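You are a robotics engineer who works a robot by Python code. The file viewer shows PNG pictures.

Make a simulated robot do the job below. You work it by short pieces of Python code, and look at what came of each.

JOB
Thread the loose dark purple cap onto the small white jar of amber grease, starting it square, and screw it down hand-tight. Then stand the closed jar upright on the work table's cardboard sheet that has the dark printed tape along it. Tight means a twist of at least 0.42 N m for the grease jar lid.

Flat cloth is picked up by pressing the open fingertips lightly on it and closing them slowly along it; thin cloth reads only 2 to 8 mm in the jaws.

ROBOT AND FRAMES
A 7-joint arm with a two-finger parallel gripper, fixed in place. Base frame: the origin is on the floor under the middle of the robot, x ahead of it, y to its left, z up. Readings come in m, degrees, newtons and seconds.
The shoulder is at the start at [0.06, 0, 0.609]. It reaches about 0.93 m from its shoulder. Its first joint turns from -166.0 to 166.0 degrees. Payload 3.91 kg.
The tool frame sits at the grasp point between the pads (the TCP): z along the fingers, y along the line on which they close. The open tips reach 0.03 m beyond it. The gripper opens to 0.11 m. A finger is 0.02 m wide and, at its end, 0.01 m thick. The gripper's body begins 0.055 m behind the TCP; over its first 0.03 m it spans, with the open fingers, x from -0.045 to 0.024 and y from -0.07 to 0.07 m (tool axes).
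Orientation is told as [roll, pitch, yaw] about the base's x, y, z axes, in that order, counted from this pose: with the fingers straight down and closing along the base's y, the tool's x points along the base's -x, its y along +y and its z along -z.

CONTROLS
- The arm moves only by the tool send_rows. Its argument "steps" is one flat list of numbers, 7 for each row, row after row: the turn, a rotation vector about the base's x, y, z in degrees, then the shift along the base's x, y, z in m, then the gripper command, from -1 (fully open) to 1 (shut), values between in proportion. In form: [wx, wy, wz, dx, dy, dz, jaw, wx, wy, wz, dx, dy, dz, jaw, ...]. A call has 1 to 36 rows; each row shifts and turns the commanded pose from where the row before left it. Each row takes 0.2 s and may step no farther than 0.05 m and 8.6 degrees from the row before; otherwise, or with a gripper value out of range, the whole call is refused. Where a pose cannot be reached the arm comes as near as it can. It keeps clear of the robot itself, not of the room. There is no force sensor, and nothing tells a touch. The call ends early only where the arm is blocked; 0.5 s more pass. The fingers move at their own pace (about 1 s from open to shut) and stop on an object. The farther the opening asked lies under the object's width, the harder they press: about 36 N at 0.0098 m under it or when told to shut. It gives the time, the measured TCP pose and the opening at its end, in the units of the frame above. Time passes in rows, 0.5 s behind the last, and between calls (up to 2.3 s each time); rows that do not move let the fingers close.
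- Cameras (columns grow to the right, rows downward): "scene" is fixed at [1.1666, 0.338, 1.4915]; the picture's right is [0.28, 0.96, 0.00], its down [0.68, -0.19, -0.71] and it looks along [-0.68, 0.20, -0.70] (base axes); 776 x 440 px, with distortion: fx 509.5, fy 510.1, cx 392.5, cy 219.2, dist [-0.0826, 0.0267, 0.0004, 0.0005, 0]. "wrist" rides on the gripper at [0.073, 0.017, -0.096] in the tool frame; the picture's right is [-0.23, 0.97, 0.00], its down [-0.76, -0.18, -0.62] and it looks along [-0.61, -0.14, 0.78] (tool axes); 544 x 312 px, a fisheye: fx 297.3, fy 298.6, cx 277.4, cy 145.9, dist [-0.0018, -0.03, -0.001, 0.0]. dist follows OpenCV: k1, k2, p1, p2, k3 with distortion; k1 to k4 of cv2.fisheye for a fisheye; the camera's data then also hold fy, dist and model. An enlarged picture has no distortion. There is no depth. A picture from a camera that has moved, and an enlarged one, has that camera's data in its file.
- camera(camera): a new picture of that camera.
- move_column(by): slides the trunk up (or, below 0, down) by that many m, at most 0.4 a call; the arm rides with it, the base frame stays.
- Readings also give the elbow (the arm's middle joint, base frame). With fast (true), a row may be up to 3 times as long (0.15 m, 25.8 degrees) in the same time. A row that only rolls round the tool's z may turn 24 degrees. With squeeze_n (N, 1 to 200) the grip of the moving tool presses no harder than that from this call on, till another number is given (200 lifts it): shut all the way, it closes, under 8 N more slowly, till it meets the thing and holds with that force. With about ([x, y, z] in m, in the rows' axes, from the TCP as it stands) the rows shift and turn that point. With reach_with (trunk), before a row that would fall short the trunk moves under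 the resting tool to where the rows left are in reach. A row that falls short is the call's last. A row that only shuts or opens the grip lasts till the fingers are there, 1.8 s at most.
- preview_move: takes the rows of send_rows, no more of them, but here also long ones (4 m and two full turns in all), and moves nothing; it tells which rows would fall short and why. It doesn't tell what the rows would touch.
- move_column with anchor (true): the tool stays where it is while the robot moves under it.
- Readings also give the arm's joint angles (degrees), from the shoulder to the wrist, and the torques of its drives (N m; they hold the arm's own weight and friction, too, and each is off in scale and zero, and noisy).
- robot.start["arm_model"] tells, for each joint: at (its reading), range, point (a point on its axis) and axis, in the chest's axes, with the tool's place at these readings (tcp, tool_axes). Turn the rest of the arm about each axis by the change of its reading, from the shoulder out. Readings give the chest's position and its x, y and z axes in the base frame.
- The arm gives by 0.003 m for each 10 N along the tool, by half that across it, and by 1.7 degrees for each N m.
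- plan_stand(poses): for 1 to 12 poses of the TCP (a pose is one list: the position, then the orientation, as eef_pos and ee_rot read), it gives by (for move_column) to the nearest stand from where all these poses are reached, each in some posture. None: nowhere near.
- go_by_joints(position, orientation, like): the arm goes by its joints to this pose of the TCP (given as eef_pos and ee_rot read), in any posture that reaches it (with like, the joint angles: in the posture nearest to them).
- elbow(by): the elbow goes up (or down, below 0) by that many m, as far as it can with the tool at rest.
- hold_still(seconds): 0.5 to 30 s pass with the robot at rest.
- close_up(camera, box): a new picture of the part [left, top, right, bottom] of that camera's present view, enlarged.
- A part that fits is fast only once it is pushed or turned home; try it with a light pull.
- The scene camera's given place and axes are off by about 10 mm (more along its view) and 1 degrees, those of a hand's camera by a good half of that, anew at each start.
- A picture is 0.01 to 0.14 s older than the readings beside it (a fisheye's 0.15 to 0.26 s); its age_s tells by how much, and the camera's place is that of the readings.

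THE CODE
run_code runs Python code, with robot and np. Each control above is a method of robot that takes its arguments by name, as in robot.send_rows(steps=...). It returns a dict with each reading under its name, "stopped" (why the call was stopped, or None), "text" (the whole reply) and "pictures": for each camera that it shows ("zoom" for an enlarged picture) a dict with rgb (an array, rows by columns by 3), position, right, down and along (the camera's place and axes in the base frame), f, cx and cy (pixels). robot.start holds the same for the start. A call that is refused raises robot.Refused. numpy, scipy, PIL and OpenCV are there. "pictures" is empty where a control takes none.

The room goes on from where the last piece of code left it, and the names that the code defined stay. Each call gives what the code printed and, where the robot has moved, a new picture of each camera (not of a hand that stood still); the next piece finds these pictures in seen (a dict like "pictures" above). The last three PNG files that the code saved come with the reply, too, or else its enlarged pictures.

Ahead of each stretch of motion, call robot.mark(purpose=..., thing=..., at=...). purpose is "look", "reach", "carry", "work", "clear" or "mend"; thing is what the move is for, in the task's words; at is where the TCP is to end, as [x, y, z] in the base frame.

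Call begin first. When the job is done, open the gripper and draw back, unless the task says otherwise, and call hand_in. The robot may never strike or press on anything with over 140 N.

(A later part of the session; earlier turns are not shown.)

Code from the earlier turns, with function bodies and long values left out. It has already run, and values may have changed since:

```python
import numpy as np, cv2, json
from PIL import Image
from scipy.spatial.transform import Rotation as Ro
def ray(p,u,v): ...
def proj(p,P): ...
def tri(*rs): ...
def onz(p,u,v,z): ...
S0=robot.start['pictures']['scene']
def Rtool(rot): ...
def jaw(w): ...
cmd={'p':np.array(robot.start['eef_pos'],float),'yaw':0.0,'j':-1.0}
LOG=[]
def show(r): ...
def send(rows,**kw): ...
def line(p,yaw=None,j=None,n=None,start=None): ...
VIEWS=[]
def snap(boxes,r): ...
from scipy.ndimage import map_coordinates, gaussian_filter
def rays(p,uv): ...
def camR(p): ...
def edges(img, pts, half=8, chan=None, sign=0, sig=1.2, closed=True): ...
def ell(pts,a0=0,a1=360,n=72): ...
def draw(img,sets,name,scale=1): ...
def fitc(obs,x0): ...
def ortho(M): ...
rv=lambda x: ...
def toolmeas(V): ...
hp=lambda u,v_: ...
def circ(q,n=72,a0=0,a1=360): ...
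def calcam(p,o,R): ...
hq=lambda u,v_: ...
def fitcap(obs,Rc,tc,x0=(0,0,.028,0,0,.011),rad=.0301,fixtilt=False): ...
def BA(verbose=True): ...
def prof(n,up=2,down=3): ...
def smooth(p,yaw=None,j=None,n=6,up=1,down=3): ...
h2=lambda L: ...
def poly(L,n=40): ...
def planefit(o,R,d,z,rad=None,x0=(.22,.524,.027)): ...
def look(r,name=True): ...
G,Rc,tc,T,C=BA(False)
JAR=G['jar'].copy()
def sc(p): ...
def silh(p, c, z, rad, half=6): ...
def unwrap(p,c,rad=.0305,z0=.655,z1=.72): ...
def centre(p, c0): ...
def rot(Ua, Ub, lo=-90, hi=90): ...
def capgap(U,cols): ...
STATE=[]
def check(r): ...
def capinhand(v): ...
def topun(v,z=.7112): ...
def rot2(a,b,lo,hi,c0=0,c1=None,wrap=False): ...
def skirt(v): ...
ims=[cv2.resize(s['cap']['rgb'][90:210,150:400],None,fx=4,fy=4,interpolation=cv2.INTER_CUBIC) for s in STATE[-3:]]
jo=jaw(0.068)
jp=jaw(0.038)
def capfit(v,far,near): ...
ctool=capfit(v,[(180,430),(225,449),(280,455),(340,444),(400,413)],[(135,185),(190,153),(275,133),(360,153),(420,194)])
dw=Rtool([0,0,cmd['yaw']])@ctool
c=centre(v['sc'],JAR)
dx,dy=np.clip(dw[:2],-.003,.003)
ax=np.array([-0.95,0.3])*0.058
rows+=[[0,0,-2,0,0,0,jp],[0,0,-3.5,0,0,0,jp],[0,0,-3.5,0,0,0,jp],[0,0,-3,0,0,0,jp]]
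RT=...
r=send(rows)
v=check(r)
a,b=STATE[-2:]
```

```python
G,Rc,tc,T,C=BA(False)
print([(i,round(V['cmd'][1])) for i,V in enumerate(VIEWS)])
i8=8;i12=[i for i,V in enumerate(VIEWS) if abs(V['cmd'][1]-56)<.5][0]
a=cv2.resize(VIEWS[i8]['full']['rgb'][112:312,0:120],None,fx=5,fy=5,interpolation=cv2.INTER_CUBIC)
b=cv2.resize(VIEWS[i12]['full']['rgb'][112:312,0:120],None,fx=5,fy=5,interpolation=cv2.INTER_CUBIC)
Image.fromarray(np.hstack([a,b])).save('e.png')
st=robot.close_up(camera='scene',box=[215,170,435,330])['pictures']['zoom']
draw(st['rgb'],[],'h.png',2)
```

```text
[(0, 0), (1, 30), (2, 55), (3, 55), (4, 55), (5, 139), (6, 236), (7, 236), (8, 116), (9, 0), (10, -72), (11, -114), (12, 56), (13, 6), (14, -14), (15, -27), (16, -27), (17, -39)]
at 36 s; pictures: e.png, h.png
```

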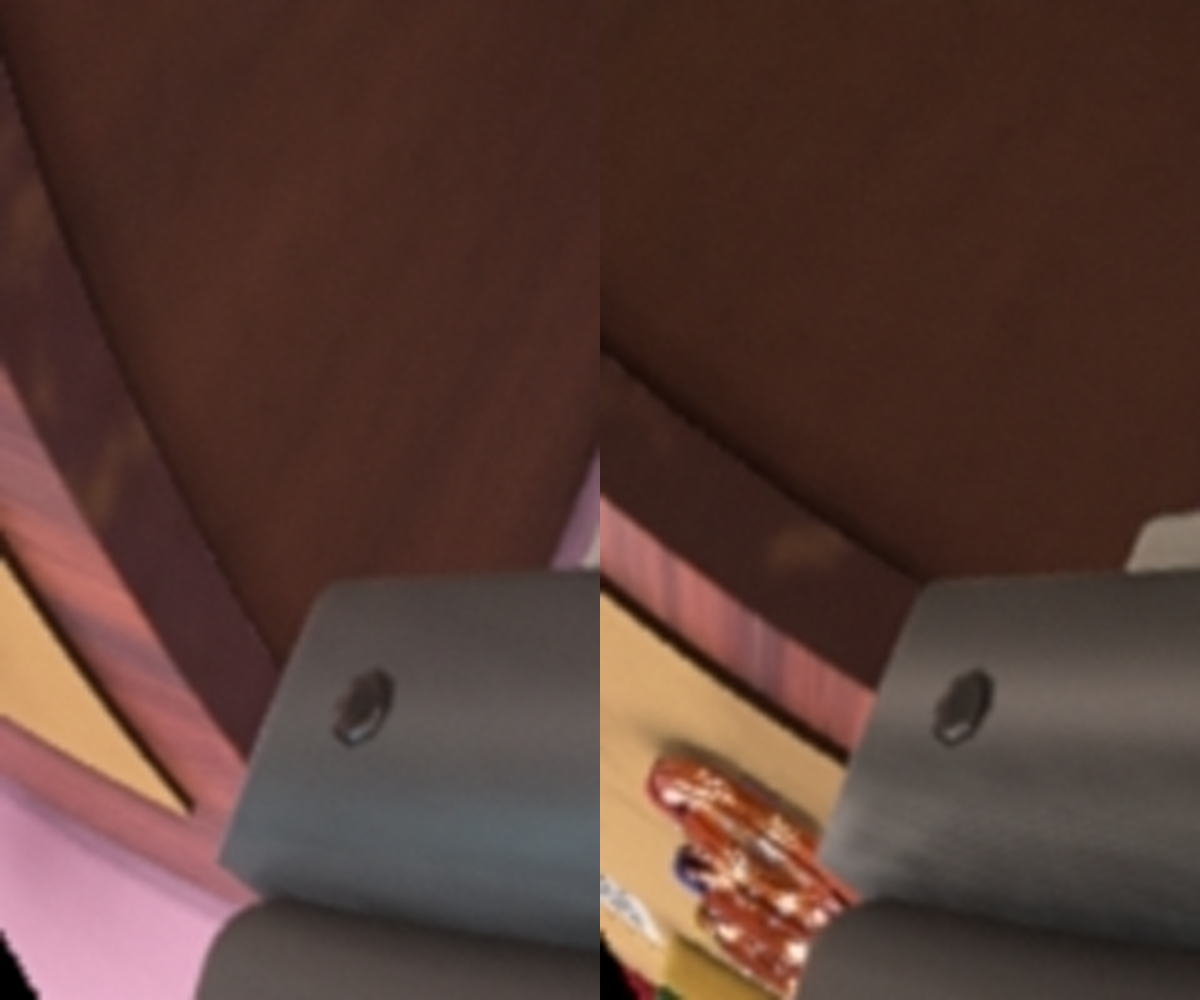

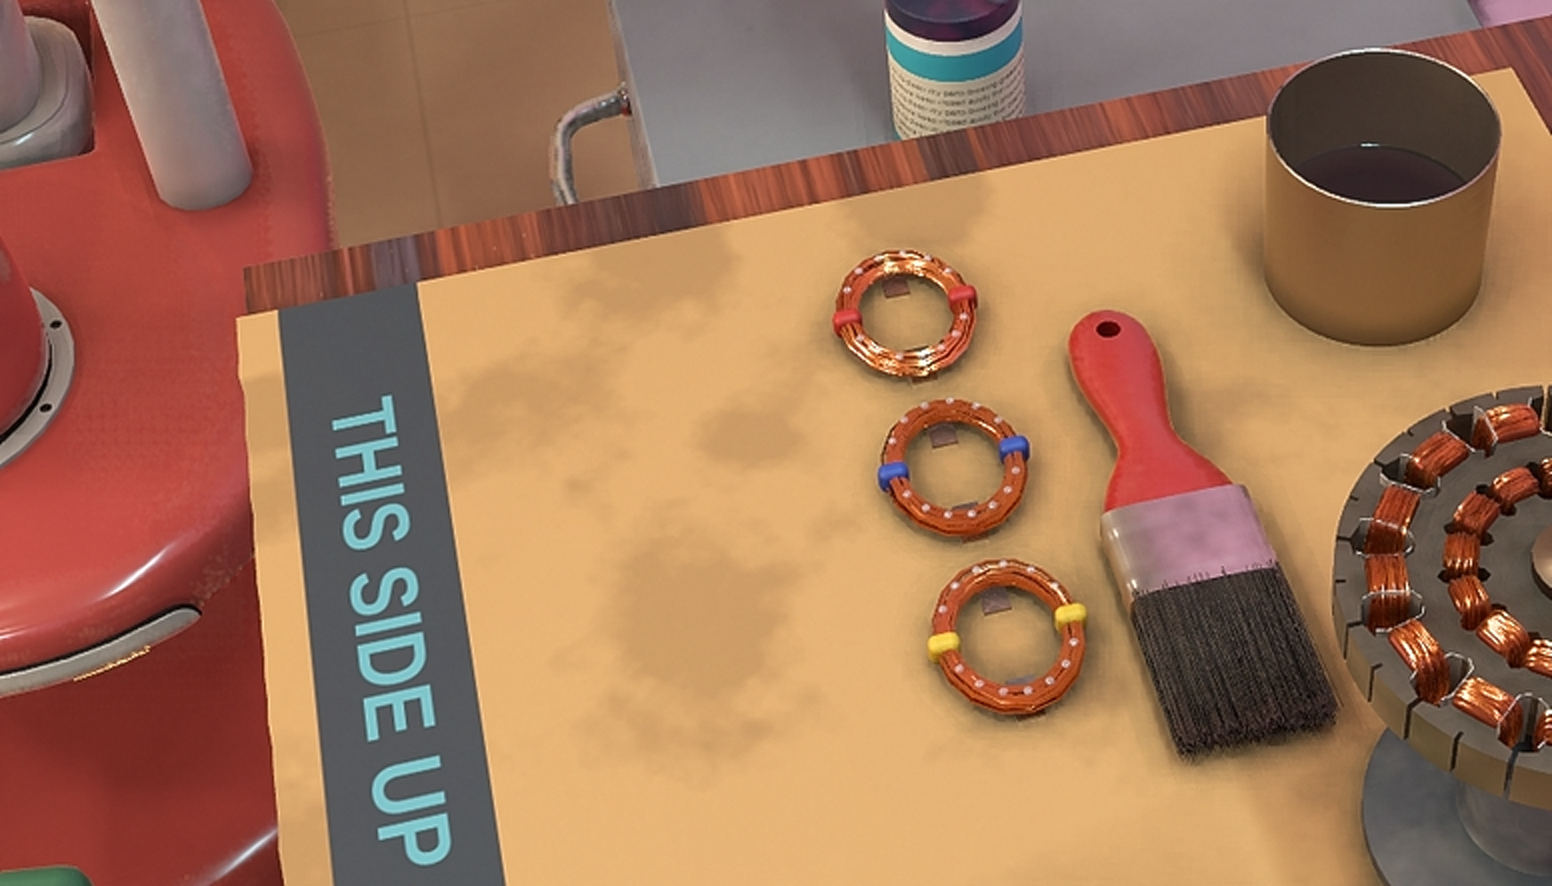

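```python
h5=lambda u,w,off=0:((u-off+.5)/5-.5,(w+.5)/5-.5+112)
CS=C['S'];stc=sc(st)
def plane(p,a,b):
    o,d1=ray(p,*a);_,d2=ray(p,*b);n=np.cross(d1,d2);return o,n/np.linalg.norm(n)
def hit(p,uv,pl):
    o,d=ray(p,*uv);return o+d*((pl[0]-o)@pl[1])/(d@pl[1])
pe=plane(stc,*h2([(244,268),(1552,17)]));pc=plane(stc,*h2([(237,318),(1512,68)]))
w8=calcam(VIEWS[8]['full'],*C[8]);w12=calcam(VIEWS[12]['full'],*C[12])
for p,uv in((w8,h5(0,365)),(w8,h5(130,612)),(w8,h5(248,765)),(w12,h5(602,494,600)),(w12,h5(750,608,600)),(w12,h5(872,690,600))): print('table edge',hit(p,uv,pe).round(4))
for p,uv in((w8,h5(0,557)),(w8,h5(100,705)),(w8,h5(186,810)),(w12,h5(602,600,600)),(w12,h5(720,685,600)),(w12,h5(842,765,600))): print('sheet edge',hit(p,uv,pc).round(4))
print('sheet corner',tri(ray(w8,*h5(188,812)),ray(stc,*h2([(1512,68)])[0])))
for z in(.76,.77,.78):
    print(z,[onz(stc,*q,z).round(3)[:2] for q in h2([(244,268),(420,283),(503,880),(840,318),(880,475),(930,645),(660,480)])],onz(sc(S0),358,350,z+.03).round(3))
```

```text
table edge [0.3722 0.5783 0.7609]
table edge [0.3733 0.6275 0.7622]
table edge [0.372  0.6726 0.7612]
table edge [0.3715 0.4203 0.7597]
table edge [0.3713 0.4479 0.7596]
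table edge [0.3712 0.4685 0.7596]
sheet edge [0.4011 0.6246 0.7649]
sheet edge [0.4015 0.6649 0.7655]
sheet edge [0.4012 0.7025 0.7654]
sheet edge [0.4016 0.42   0.7644]
sheet edge [0.4008 0.4441 0.7637]
sheet edge [0.4004 0.467  0.7635]
sheet corner (array([0.40331172, 0.70852855, 0.7654719 ]), [np.float64(0.0017433161883196914), np.float64(0.0017433161883197432)])
0.76 [array([0.373, 0.222]), array([0.398, 0.283]), array([0.661, 0.282]), array([0.458, 0.428]), array([0.535, 0.426]), array([0.611, 0.426]), array([0.516, 0.353])] [0.754 0.403 0.79 ]
0.77 [array([0.383, 0.223]), array([0.409, 0.284]), array([0.668, 0.282]), array([0.467, 0.426]), array([0.543, 0.424]), array([0.618, 0.425]), array([0.525, 0.352])] [0.759 0.402 0.8  ]
0.78 [array([0.394, 0.225]), array([0.419, 0.285]), array([0.675, 0.283]), array([0.477, 0.425]), array([0.552, 0.423]), array([0.626, 0.423]), array([0.534, 0.352])] [0.765 0.402 0.81 ]
at 36 s; pictures: none, as the robot has not moved
```

```python
und=(RT*Ro.from_rotvec([0,0,12],degrees=True)).inv().as_rotvec(degrees=True);print(und)
robot.mark(purpose='reach',thing='closed grease jar',at=[0.222,0.5225,0.700])
jo=jaw(0.08)
rows=[[*(und*f),0,0,dz,jp] for f,dz in((.33,.0095),(.37,.011),(.30,.009))]
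rows+=[[0,0,0,-0.0005,-0.001,0.003,jp],[0,0,0,0,0,0,jo],[0,0,0,0,-0.0005,-0.008,jo],[0,0,0,0,0,-0.017,jo],[0,0,0,0,0,-0.015,jo],[0,0,0,0,0,-0.005,jaw(0.072)],[0,0,0,0,0,0,1]]
r=send(rows)
v=look(r)
```

```text
[ 1.38265241e+00 -7.83081816e-01 -3.18065661e-15]
cmd [0.2216 0.5228 0.7   ] -38.6
{'stopped': None, 'clock': 40.2, 'eef_pos': [0.2224, 0.5244, 0.7009], 'ee_rot': [0.0, 0.0, -38.3], 'width': 0.059, 'joint angles': [-95.7, 29.5, -36.2, 73.6, 17.2, 82.0, 99.1], 'joint torques': [0.05, -17.87, -4.17, -7.31, 0.04, -0.02, 0.04], 'elbow': [0.0617, 0.2114, 0.9192], 'chest position': [0.0002, 0.0014, 0.6082]}
meas-cmd [0.0008 0.0016 0.0009] [0.0012 0.0022 0.0016]
at 40 s; pictures: scene, wrist, g.png, h.png
```

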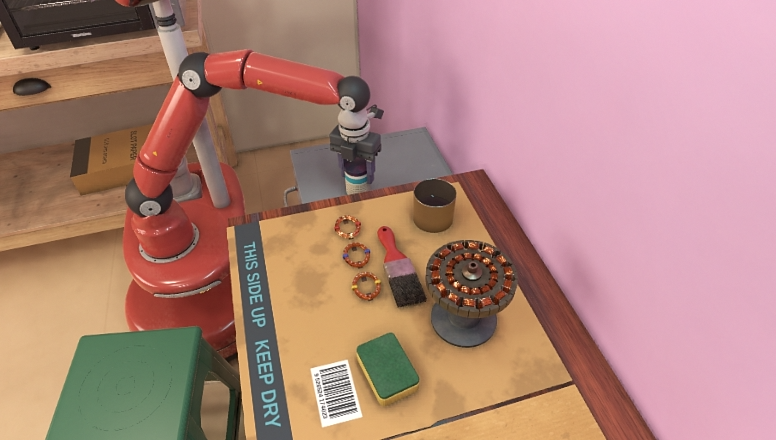

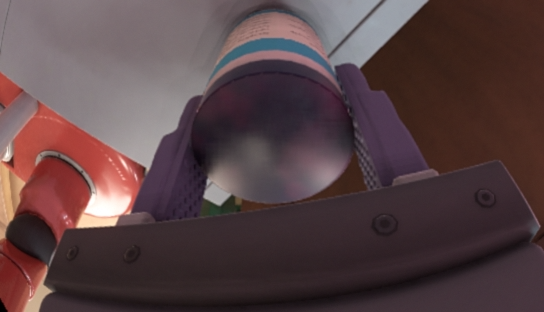

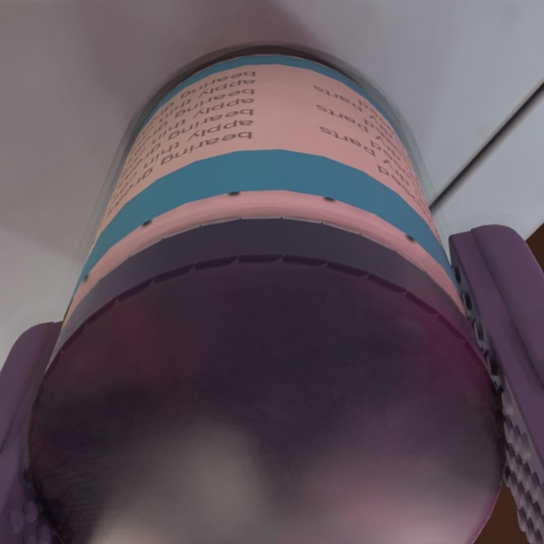

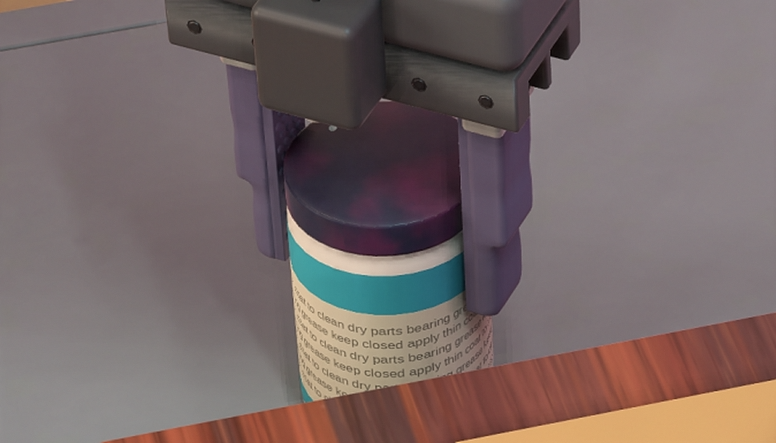

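```python
from scipy.interpolate import splprep,splev
way=np.array([cmd['p'],[0.223,0.522,0.76],[0.24,0.512,0.835],[0.30,0.476,0.885],[0.39,0.423,0.897],[0.47,0.375,0.893],[0.51,0.351,0.878],[0.52,0.345,0.856]])
tck,_=splprep(way.T,s=0,k=3);Pp=np.array(splev(np.linspace(0,1,600),tck)).T
sl=np.r_[0,np.cumsum(np.linalg.norm(np.diff(Pp,axis=0),axis=1))]
w=prof(18,up=2,down=3);ss=np.r_[0,np.cumsum(w)]*sl[-1]
pts=np.stack([np.interp(ss,sl,Pp[:,k]) for k in range(3)],1);print(pts.round(3))
rows=[[0,0,0,*d,1] for d in np.diff(pts,axis=0)]
rows[-1][5]-=0.003
rows+=[[0,0,0,0,0,dz,1] for dz in(-.004,-.003,-.002,-.001)]
pv=robot.preview_move(steps=[float(x) for x in np.ravel(rows)]);print(pv['text'])
if 'every row' in pv['text']:
    robot.mark(purpose='carry',thing='closed grease jar',at=[0.52,0.345,0.844])
    r=send(rows)
    z=robot.close_up(camera='scene',box=[240,190,350,280])
    z=robot.close_up(camera='wrist',box=[190,0,360,170])
```

```text
[[0.222 0.523 0.7  ]
 [0.222 0.523 0.711]
 [0.222 0.522 0.733]
 [0.223 0.522 0.767]
 [0.228 0.519 0.8  ]
 [0.238 0.513 0.831]
 [0.256 0.502 0.856]
 [0.28  0.488 0.875]
 [0.306 0.472 0.887]
 [0.335 0.456 0.894]
 [0.363 0.439 0.897]
 [0.392 0.422 0.897]
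 [0.421 0.405 0.897]
 [0.449 0.387 0.895]
 [0.478 0.37  0.892]
 [0.505 0.354 0.882]
 [0.517 0.347 0.868]
 [0.52  0.345 0.858]
 [0.52  0.345 0.856]]
would fall short: row 8, 10, 14 (row 8: joint 6 at its end (1 is at the shoulder); short by 0.022 m and 0.0 degrees; no clear posture reaches the last pose from here; it does with the tool turned by [30.0, 3.0, 0.0] degrees about the base axes; with reach_with the robot looks for a place from which the rows are in reach)
at 40 s; pictures: scene, wrist
```

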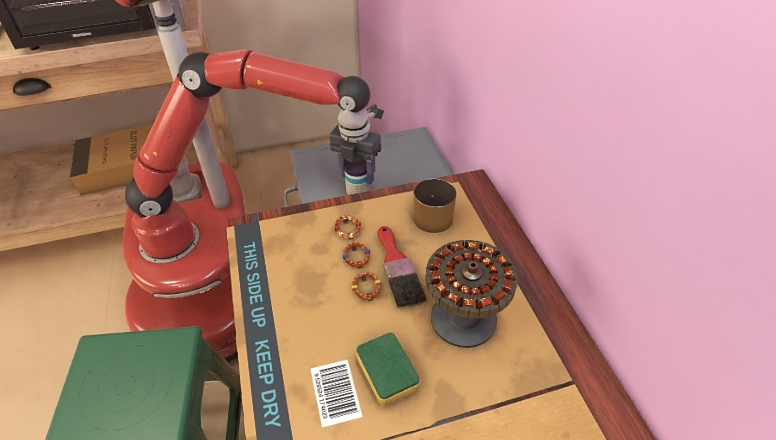

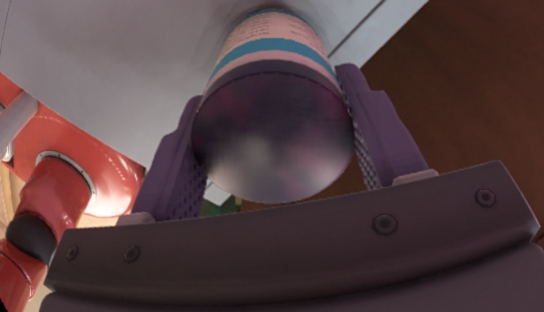

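```python
def mkpath(way,n,yaw=0):
    way=np.array([cmd['p']]+way);tck,_=splprep(way.T,s=0,k=3);Pp=np.array(splev(np.linspace(0,1,600),tck)).T
    sl=np.r_[0,np.cumsum(np.linalg.norm(np.diff(Pp,axis=0),axis=1))]
    w=prof(n,up=2,down=3);ss=np.r_[0,np.cumsum(w)]*sl[-1]
    pts=np.stack([np.interp(ss,sl,Pp[:,k]) for k in range(3)],1)
    return pts,[[0,0,yaw*a,*d,1] for d,a in zip(np.diff(pts,axis=0),w)]
def prev(rows): return robot.preview_move(steps=[float(x) for x in np.ravel(rows)])['text']
for tgt in([.52,.345],[.48,.345],[.46,.335]):
    print(tgt,[robot.plan_stand(poses=[[tgt[0],tgt[1],z,0,0,-38.6]])['text'] for z in(.843,.87,.9)])
for zt in(.868,.876,.884):
  for yaw in(0,-20,30):
    pts,rows=mkpath([[0.224,0.519,0.76],[0.238,0.497,0.825],[0.285,0.44,zt-.006],[0.36,0.385,zt],[0.43,0.352,zt],[0.47,0.342,zt-.005],[0.485,0.34,0.853]],17,yaw)
    rows+=[[0,0,0,0,0,dz,1] for dz in(-.004,-.003,-.002,-.001)]
    print(zt,yaw,prev(rows))
```

```text
[0.52, 0.345] ['by: None', 'by: None', 'by: None']
[0.48, 0.345] ['by: None', 'by: None', 'by: None']
[0.46, 0.335] ['by: 0.0', 'by: None', 'by: None']
0.868 0 every row is in reach
0.868 -20 every row is in reach
0.868 30 every row is in reach
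0.876 0 every row is in reach
0.876 -20 every row is in reach
0.876 30 every row is in reach
0.884 0 every row is in reach
0.884 -20 every row is in reach
0.884 30 every row is in reach
at 40 s; pictures: scene, wrist
```

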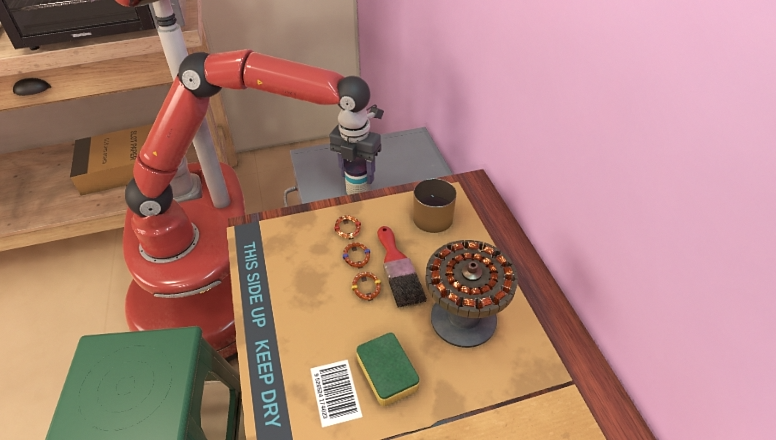

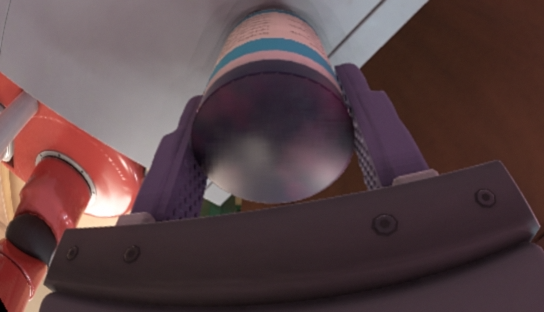

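```python
zt=.876
pts,rows=mkpath([[0.224,0.519,0.76],[0.238,0.497,0.825],[0.285,0.44,zt-.006],[0.36,0.385,zt],[0.43,0.352,zt],[0.47,0.342,zt-.005],[0.485,0.34,0.853]],17,0)
print(pts.round(3))
rows+=[[0,0,0,0,0,dz,1] for dz in(-.004,-.003,-.002,-.001)]
ret=[[0,0,0,0,0,0.015,-1],[0,0,0,-.005,0,0.02,-1],[0,0,0,-.02,0,0.02,-1],[0,0,0,-.04,0,0.01,-1],[0,0,0,-.04,0,0.005,-1]]
t=prev(rows+ret);print(t)
if 'every row' in prev(rows):
    robot.mark(purpose='carry',thing='closed grease jar',at=[0.485,0.34,0.844])
    r=send(rows)
    z=robot.close_up(camera='scene',box=[240,180,350,270])
    z=robot.close_up(camera='wrist',box=[190,0,360,170])
```

```text
[[0.222 0.523 0.7  ]
 [0.222 0.523 0.711]
 [0.222 0.522 0.733]
 [0.224 0.518 0.765]
 [0.229 0.511 0.796]
 [0.238 0.497 0.825]
 [0.252 0.478 0.847]
 [0.27  0.456 0.863]
 [0.292 0.434 0.872]
 [0.317 0.413 0.876]
 [0.344 0.395 0.876]
 [0.372 0.378 0.876]
 [0.401 0.363 0.876]
 [0.431 0.352 0.876]
 [0.463 0.343 0.874]
 [0.479 0.341 0.863]
 [0.484 0.34  0.855]
 [0.485 0.34  0.853]]
would fall short: row 23, 24 (row 23: joint 6 at its end (1 is at the shoulder); short by 0.009 m and 0.0 degrees; another posture of the arm reaches the last pose; with reach_with the robot looks for a place from which the rows are in reach)
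cmd [0.485 0.34  0.843] -38.6
{'stopped': None, 'clock': 44.6, 'eef_pos': [0.4848, 0.3416, 0.8451], 'ee_rot': [0.0, 0.0, -38.3], 'width': 0.059, 'joint angles': [-55.5, 34.1, -41.2, 41.8, 23.1, 109.5, 66.1], 'joint torques': [0.5, -19.82, -3.36, -5.55, 0.12, 0.05, 0.15], 'elbow': [0.2143, 0.1766, 0.9034], 'chest position': [0.0004, 0.0018, 0.6091]}
at 45 s; pictures: scene, wrist, 147_zoom.png, 148_zoom.png
```

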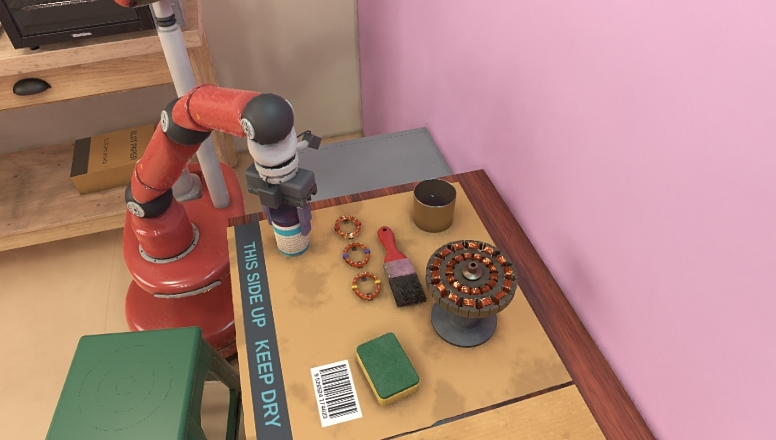

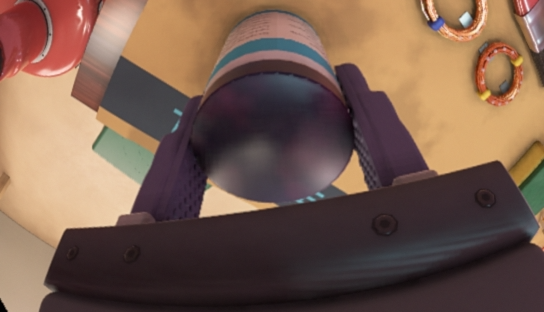

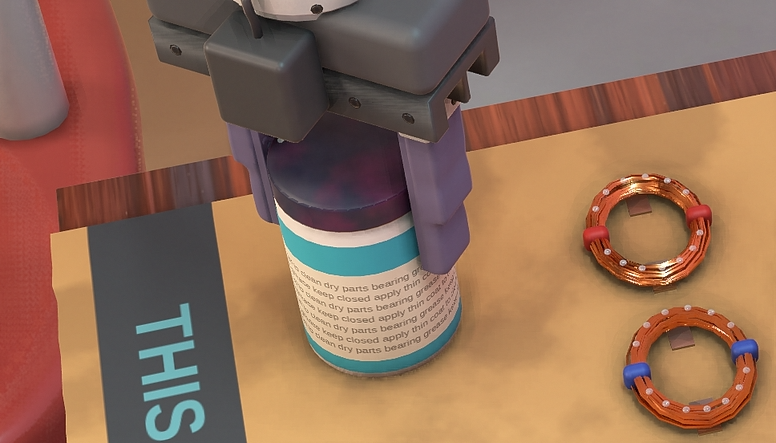

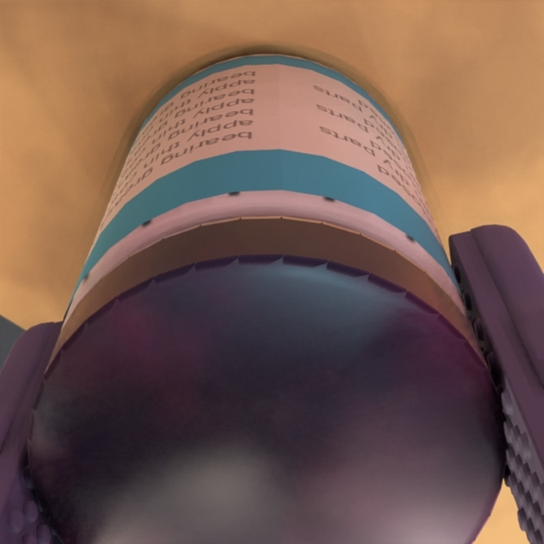

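```python
rows=[[0,0,0,0,0,0.001,1],[0,0,0,0,0,0,-1],[0,0,0,-0.008,0.005,0.010,-1],[0,0,0,-0.02,0.011,0.012,-1],[0,0,0,-0.03,0.010,0.009,-1],[0,0,0,-0.037,0.002,0.009,-1],[0,0,0,-0.037,-0.004,0.009,-1],[0,0,0,-0.025,-0.004,0.006,-1],[0,0,0,-0.008,-0.001,0.002,-1]]
rows[0][6]=jaw(0.066)
t=prev(rows);print(t)
if 'every row' in t:
    robot.mark(purpose='clear',thing='closed grease jar',at=[0.32,0.359,0.901])
    r=send(rows)
    z=robot.close_up(camera='scene',box=[250,185,340,265])
    z=robot.close_up(camera='scene',box=[210,150,600,440])
```

```text
every row is in reach
cmd [0.32  0.359 0.901] -38.6
{'stopped': None, 'clock': 47.3, 'eef_pos': [0.3184, 0.359, 0.9014], 'ee_rot': [-0.2, -0.1, -38.2], 'width': 0.1099, 'joint angles': [-81.1, 16.3, -40.4, 57.9, 11.1, 109.1, 83.9], 'joint torques': [0.57, -13.53, -2.67, -6.39, 0.02, 0.16, -0.04], 'elbow': [0.106, 0.1309, 0.961], 'chest position': [-0.0003, 0.0015, 0.6081]}
at 47 s; pictures: scene, wrist, 152_zoom.png, 153_zoom.png
```

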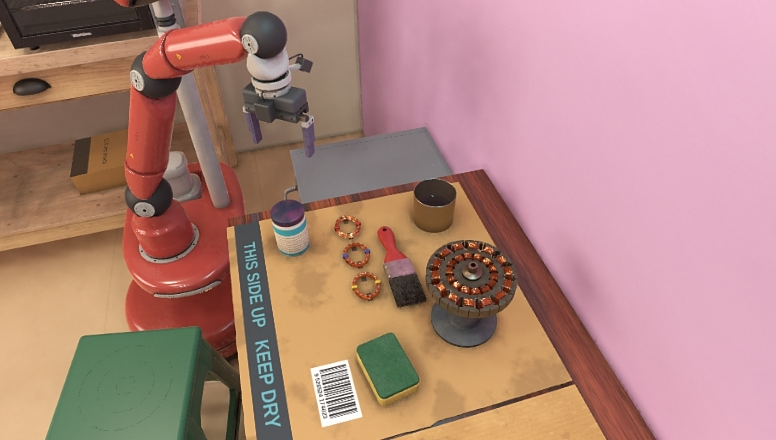

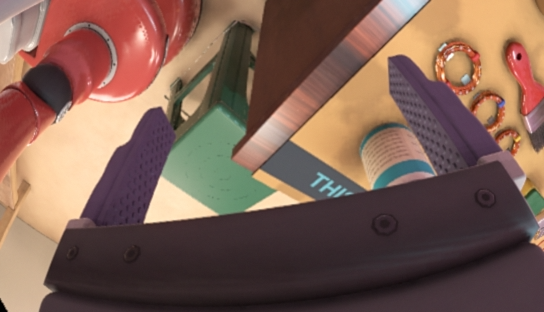

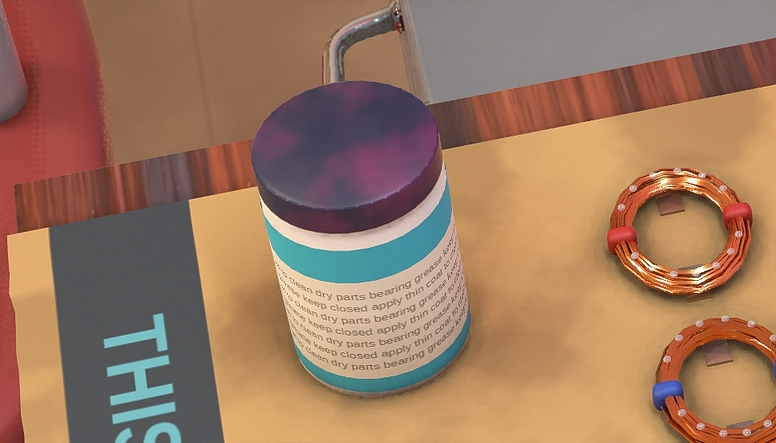

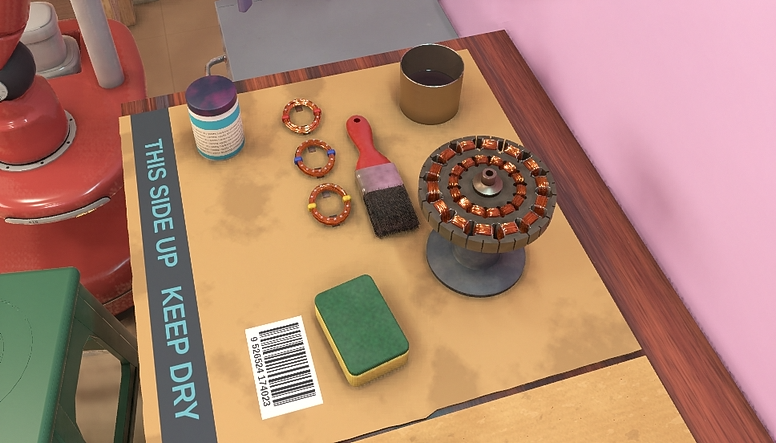

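Request:
hand_in()

```text
Handed in.
```

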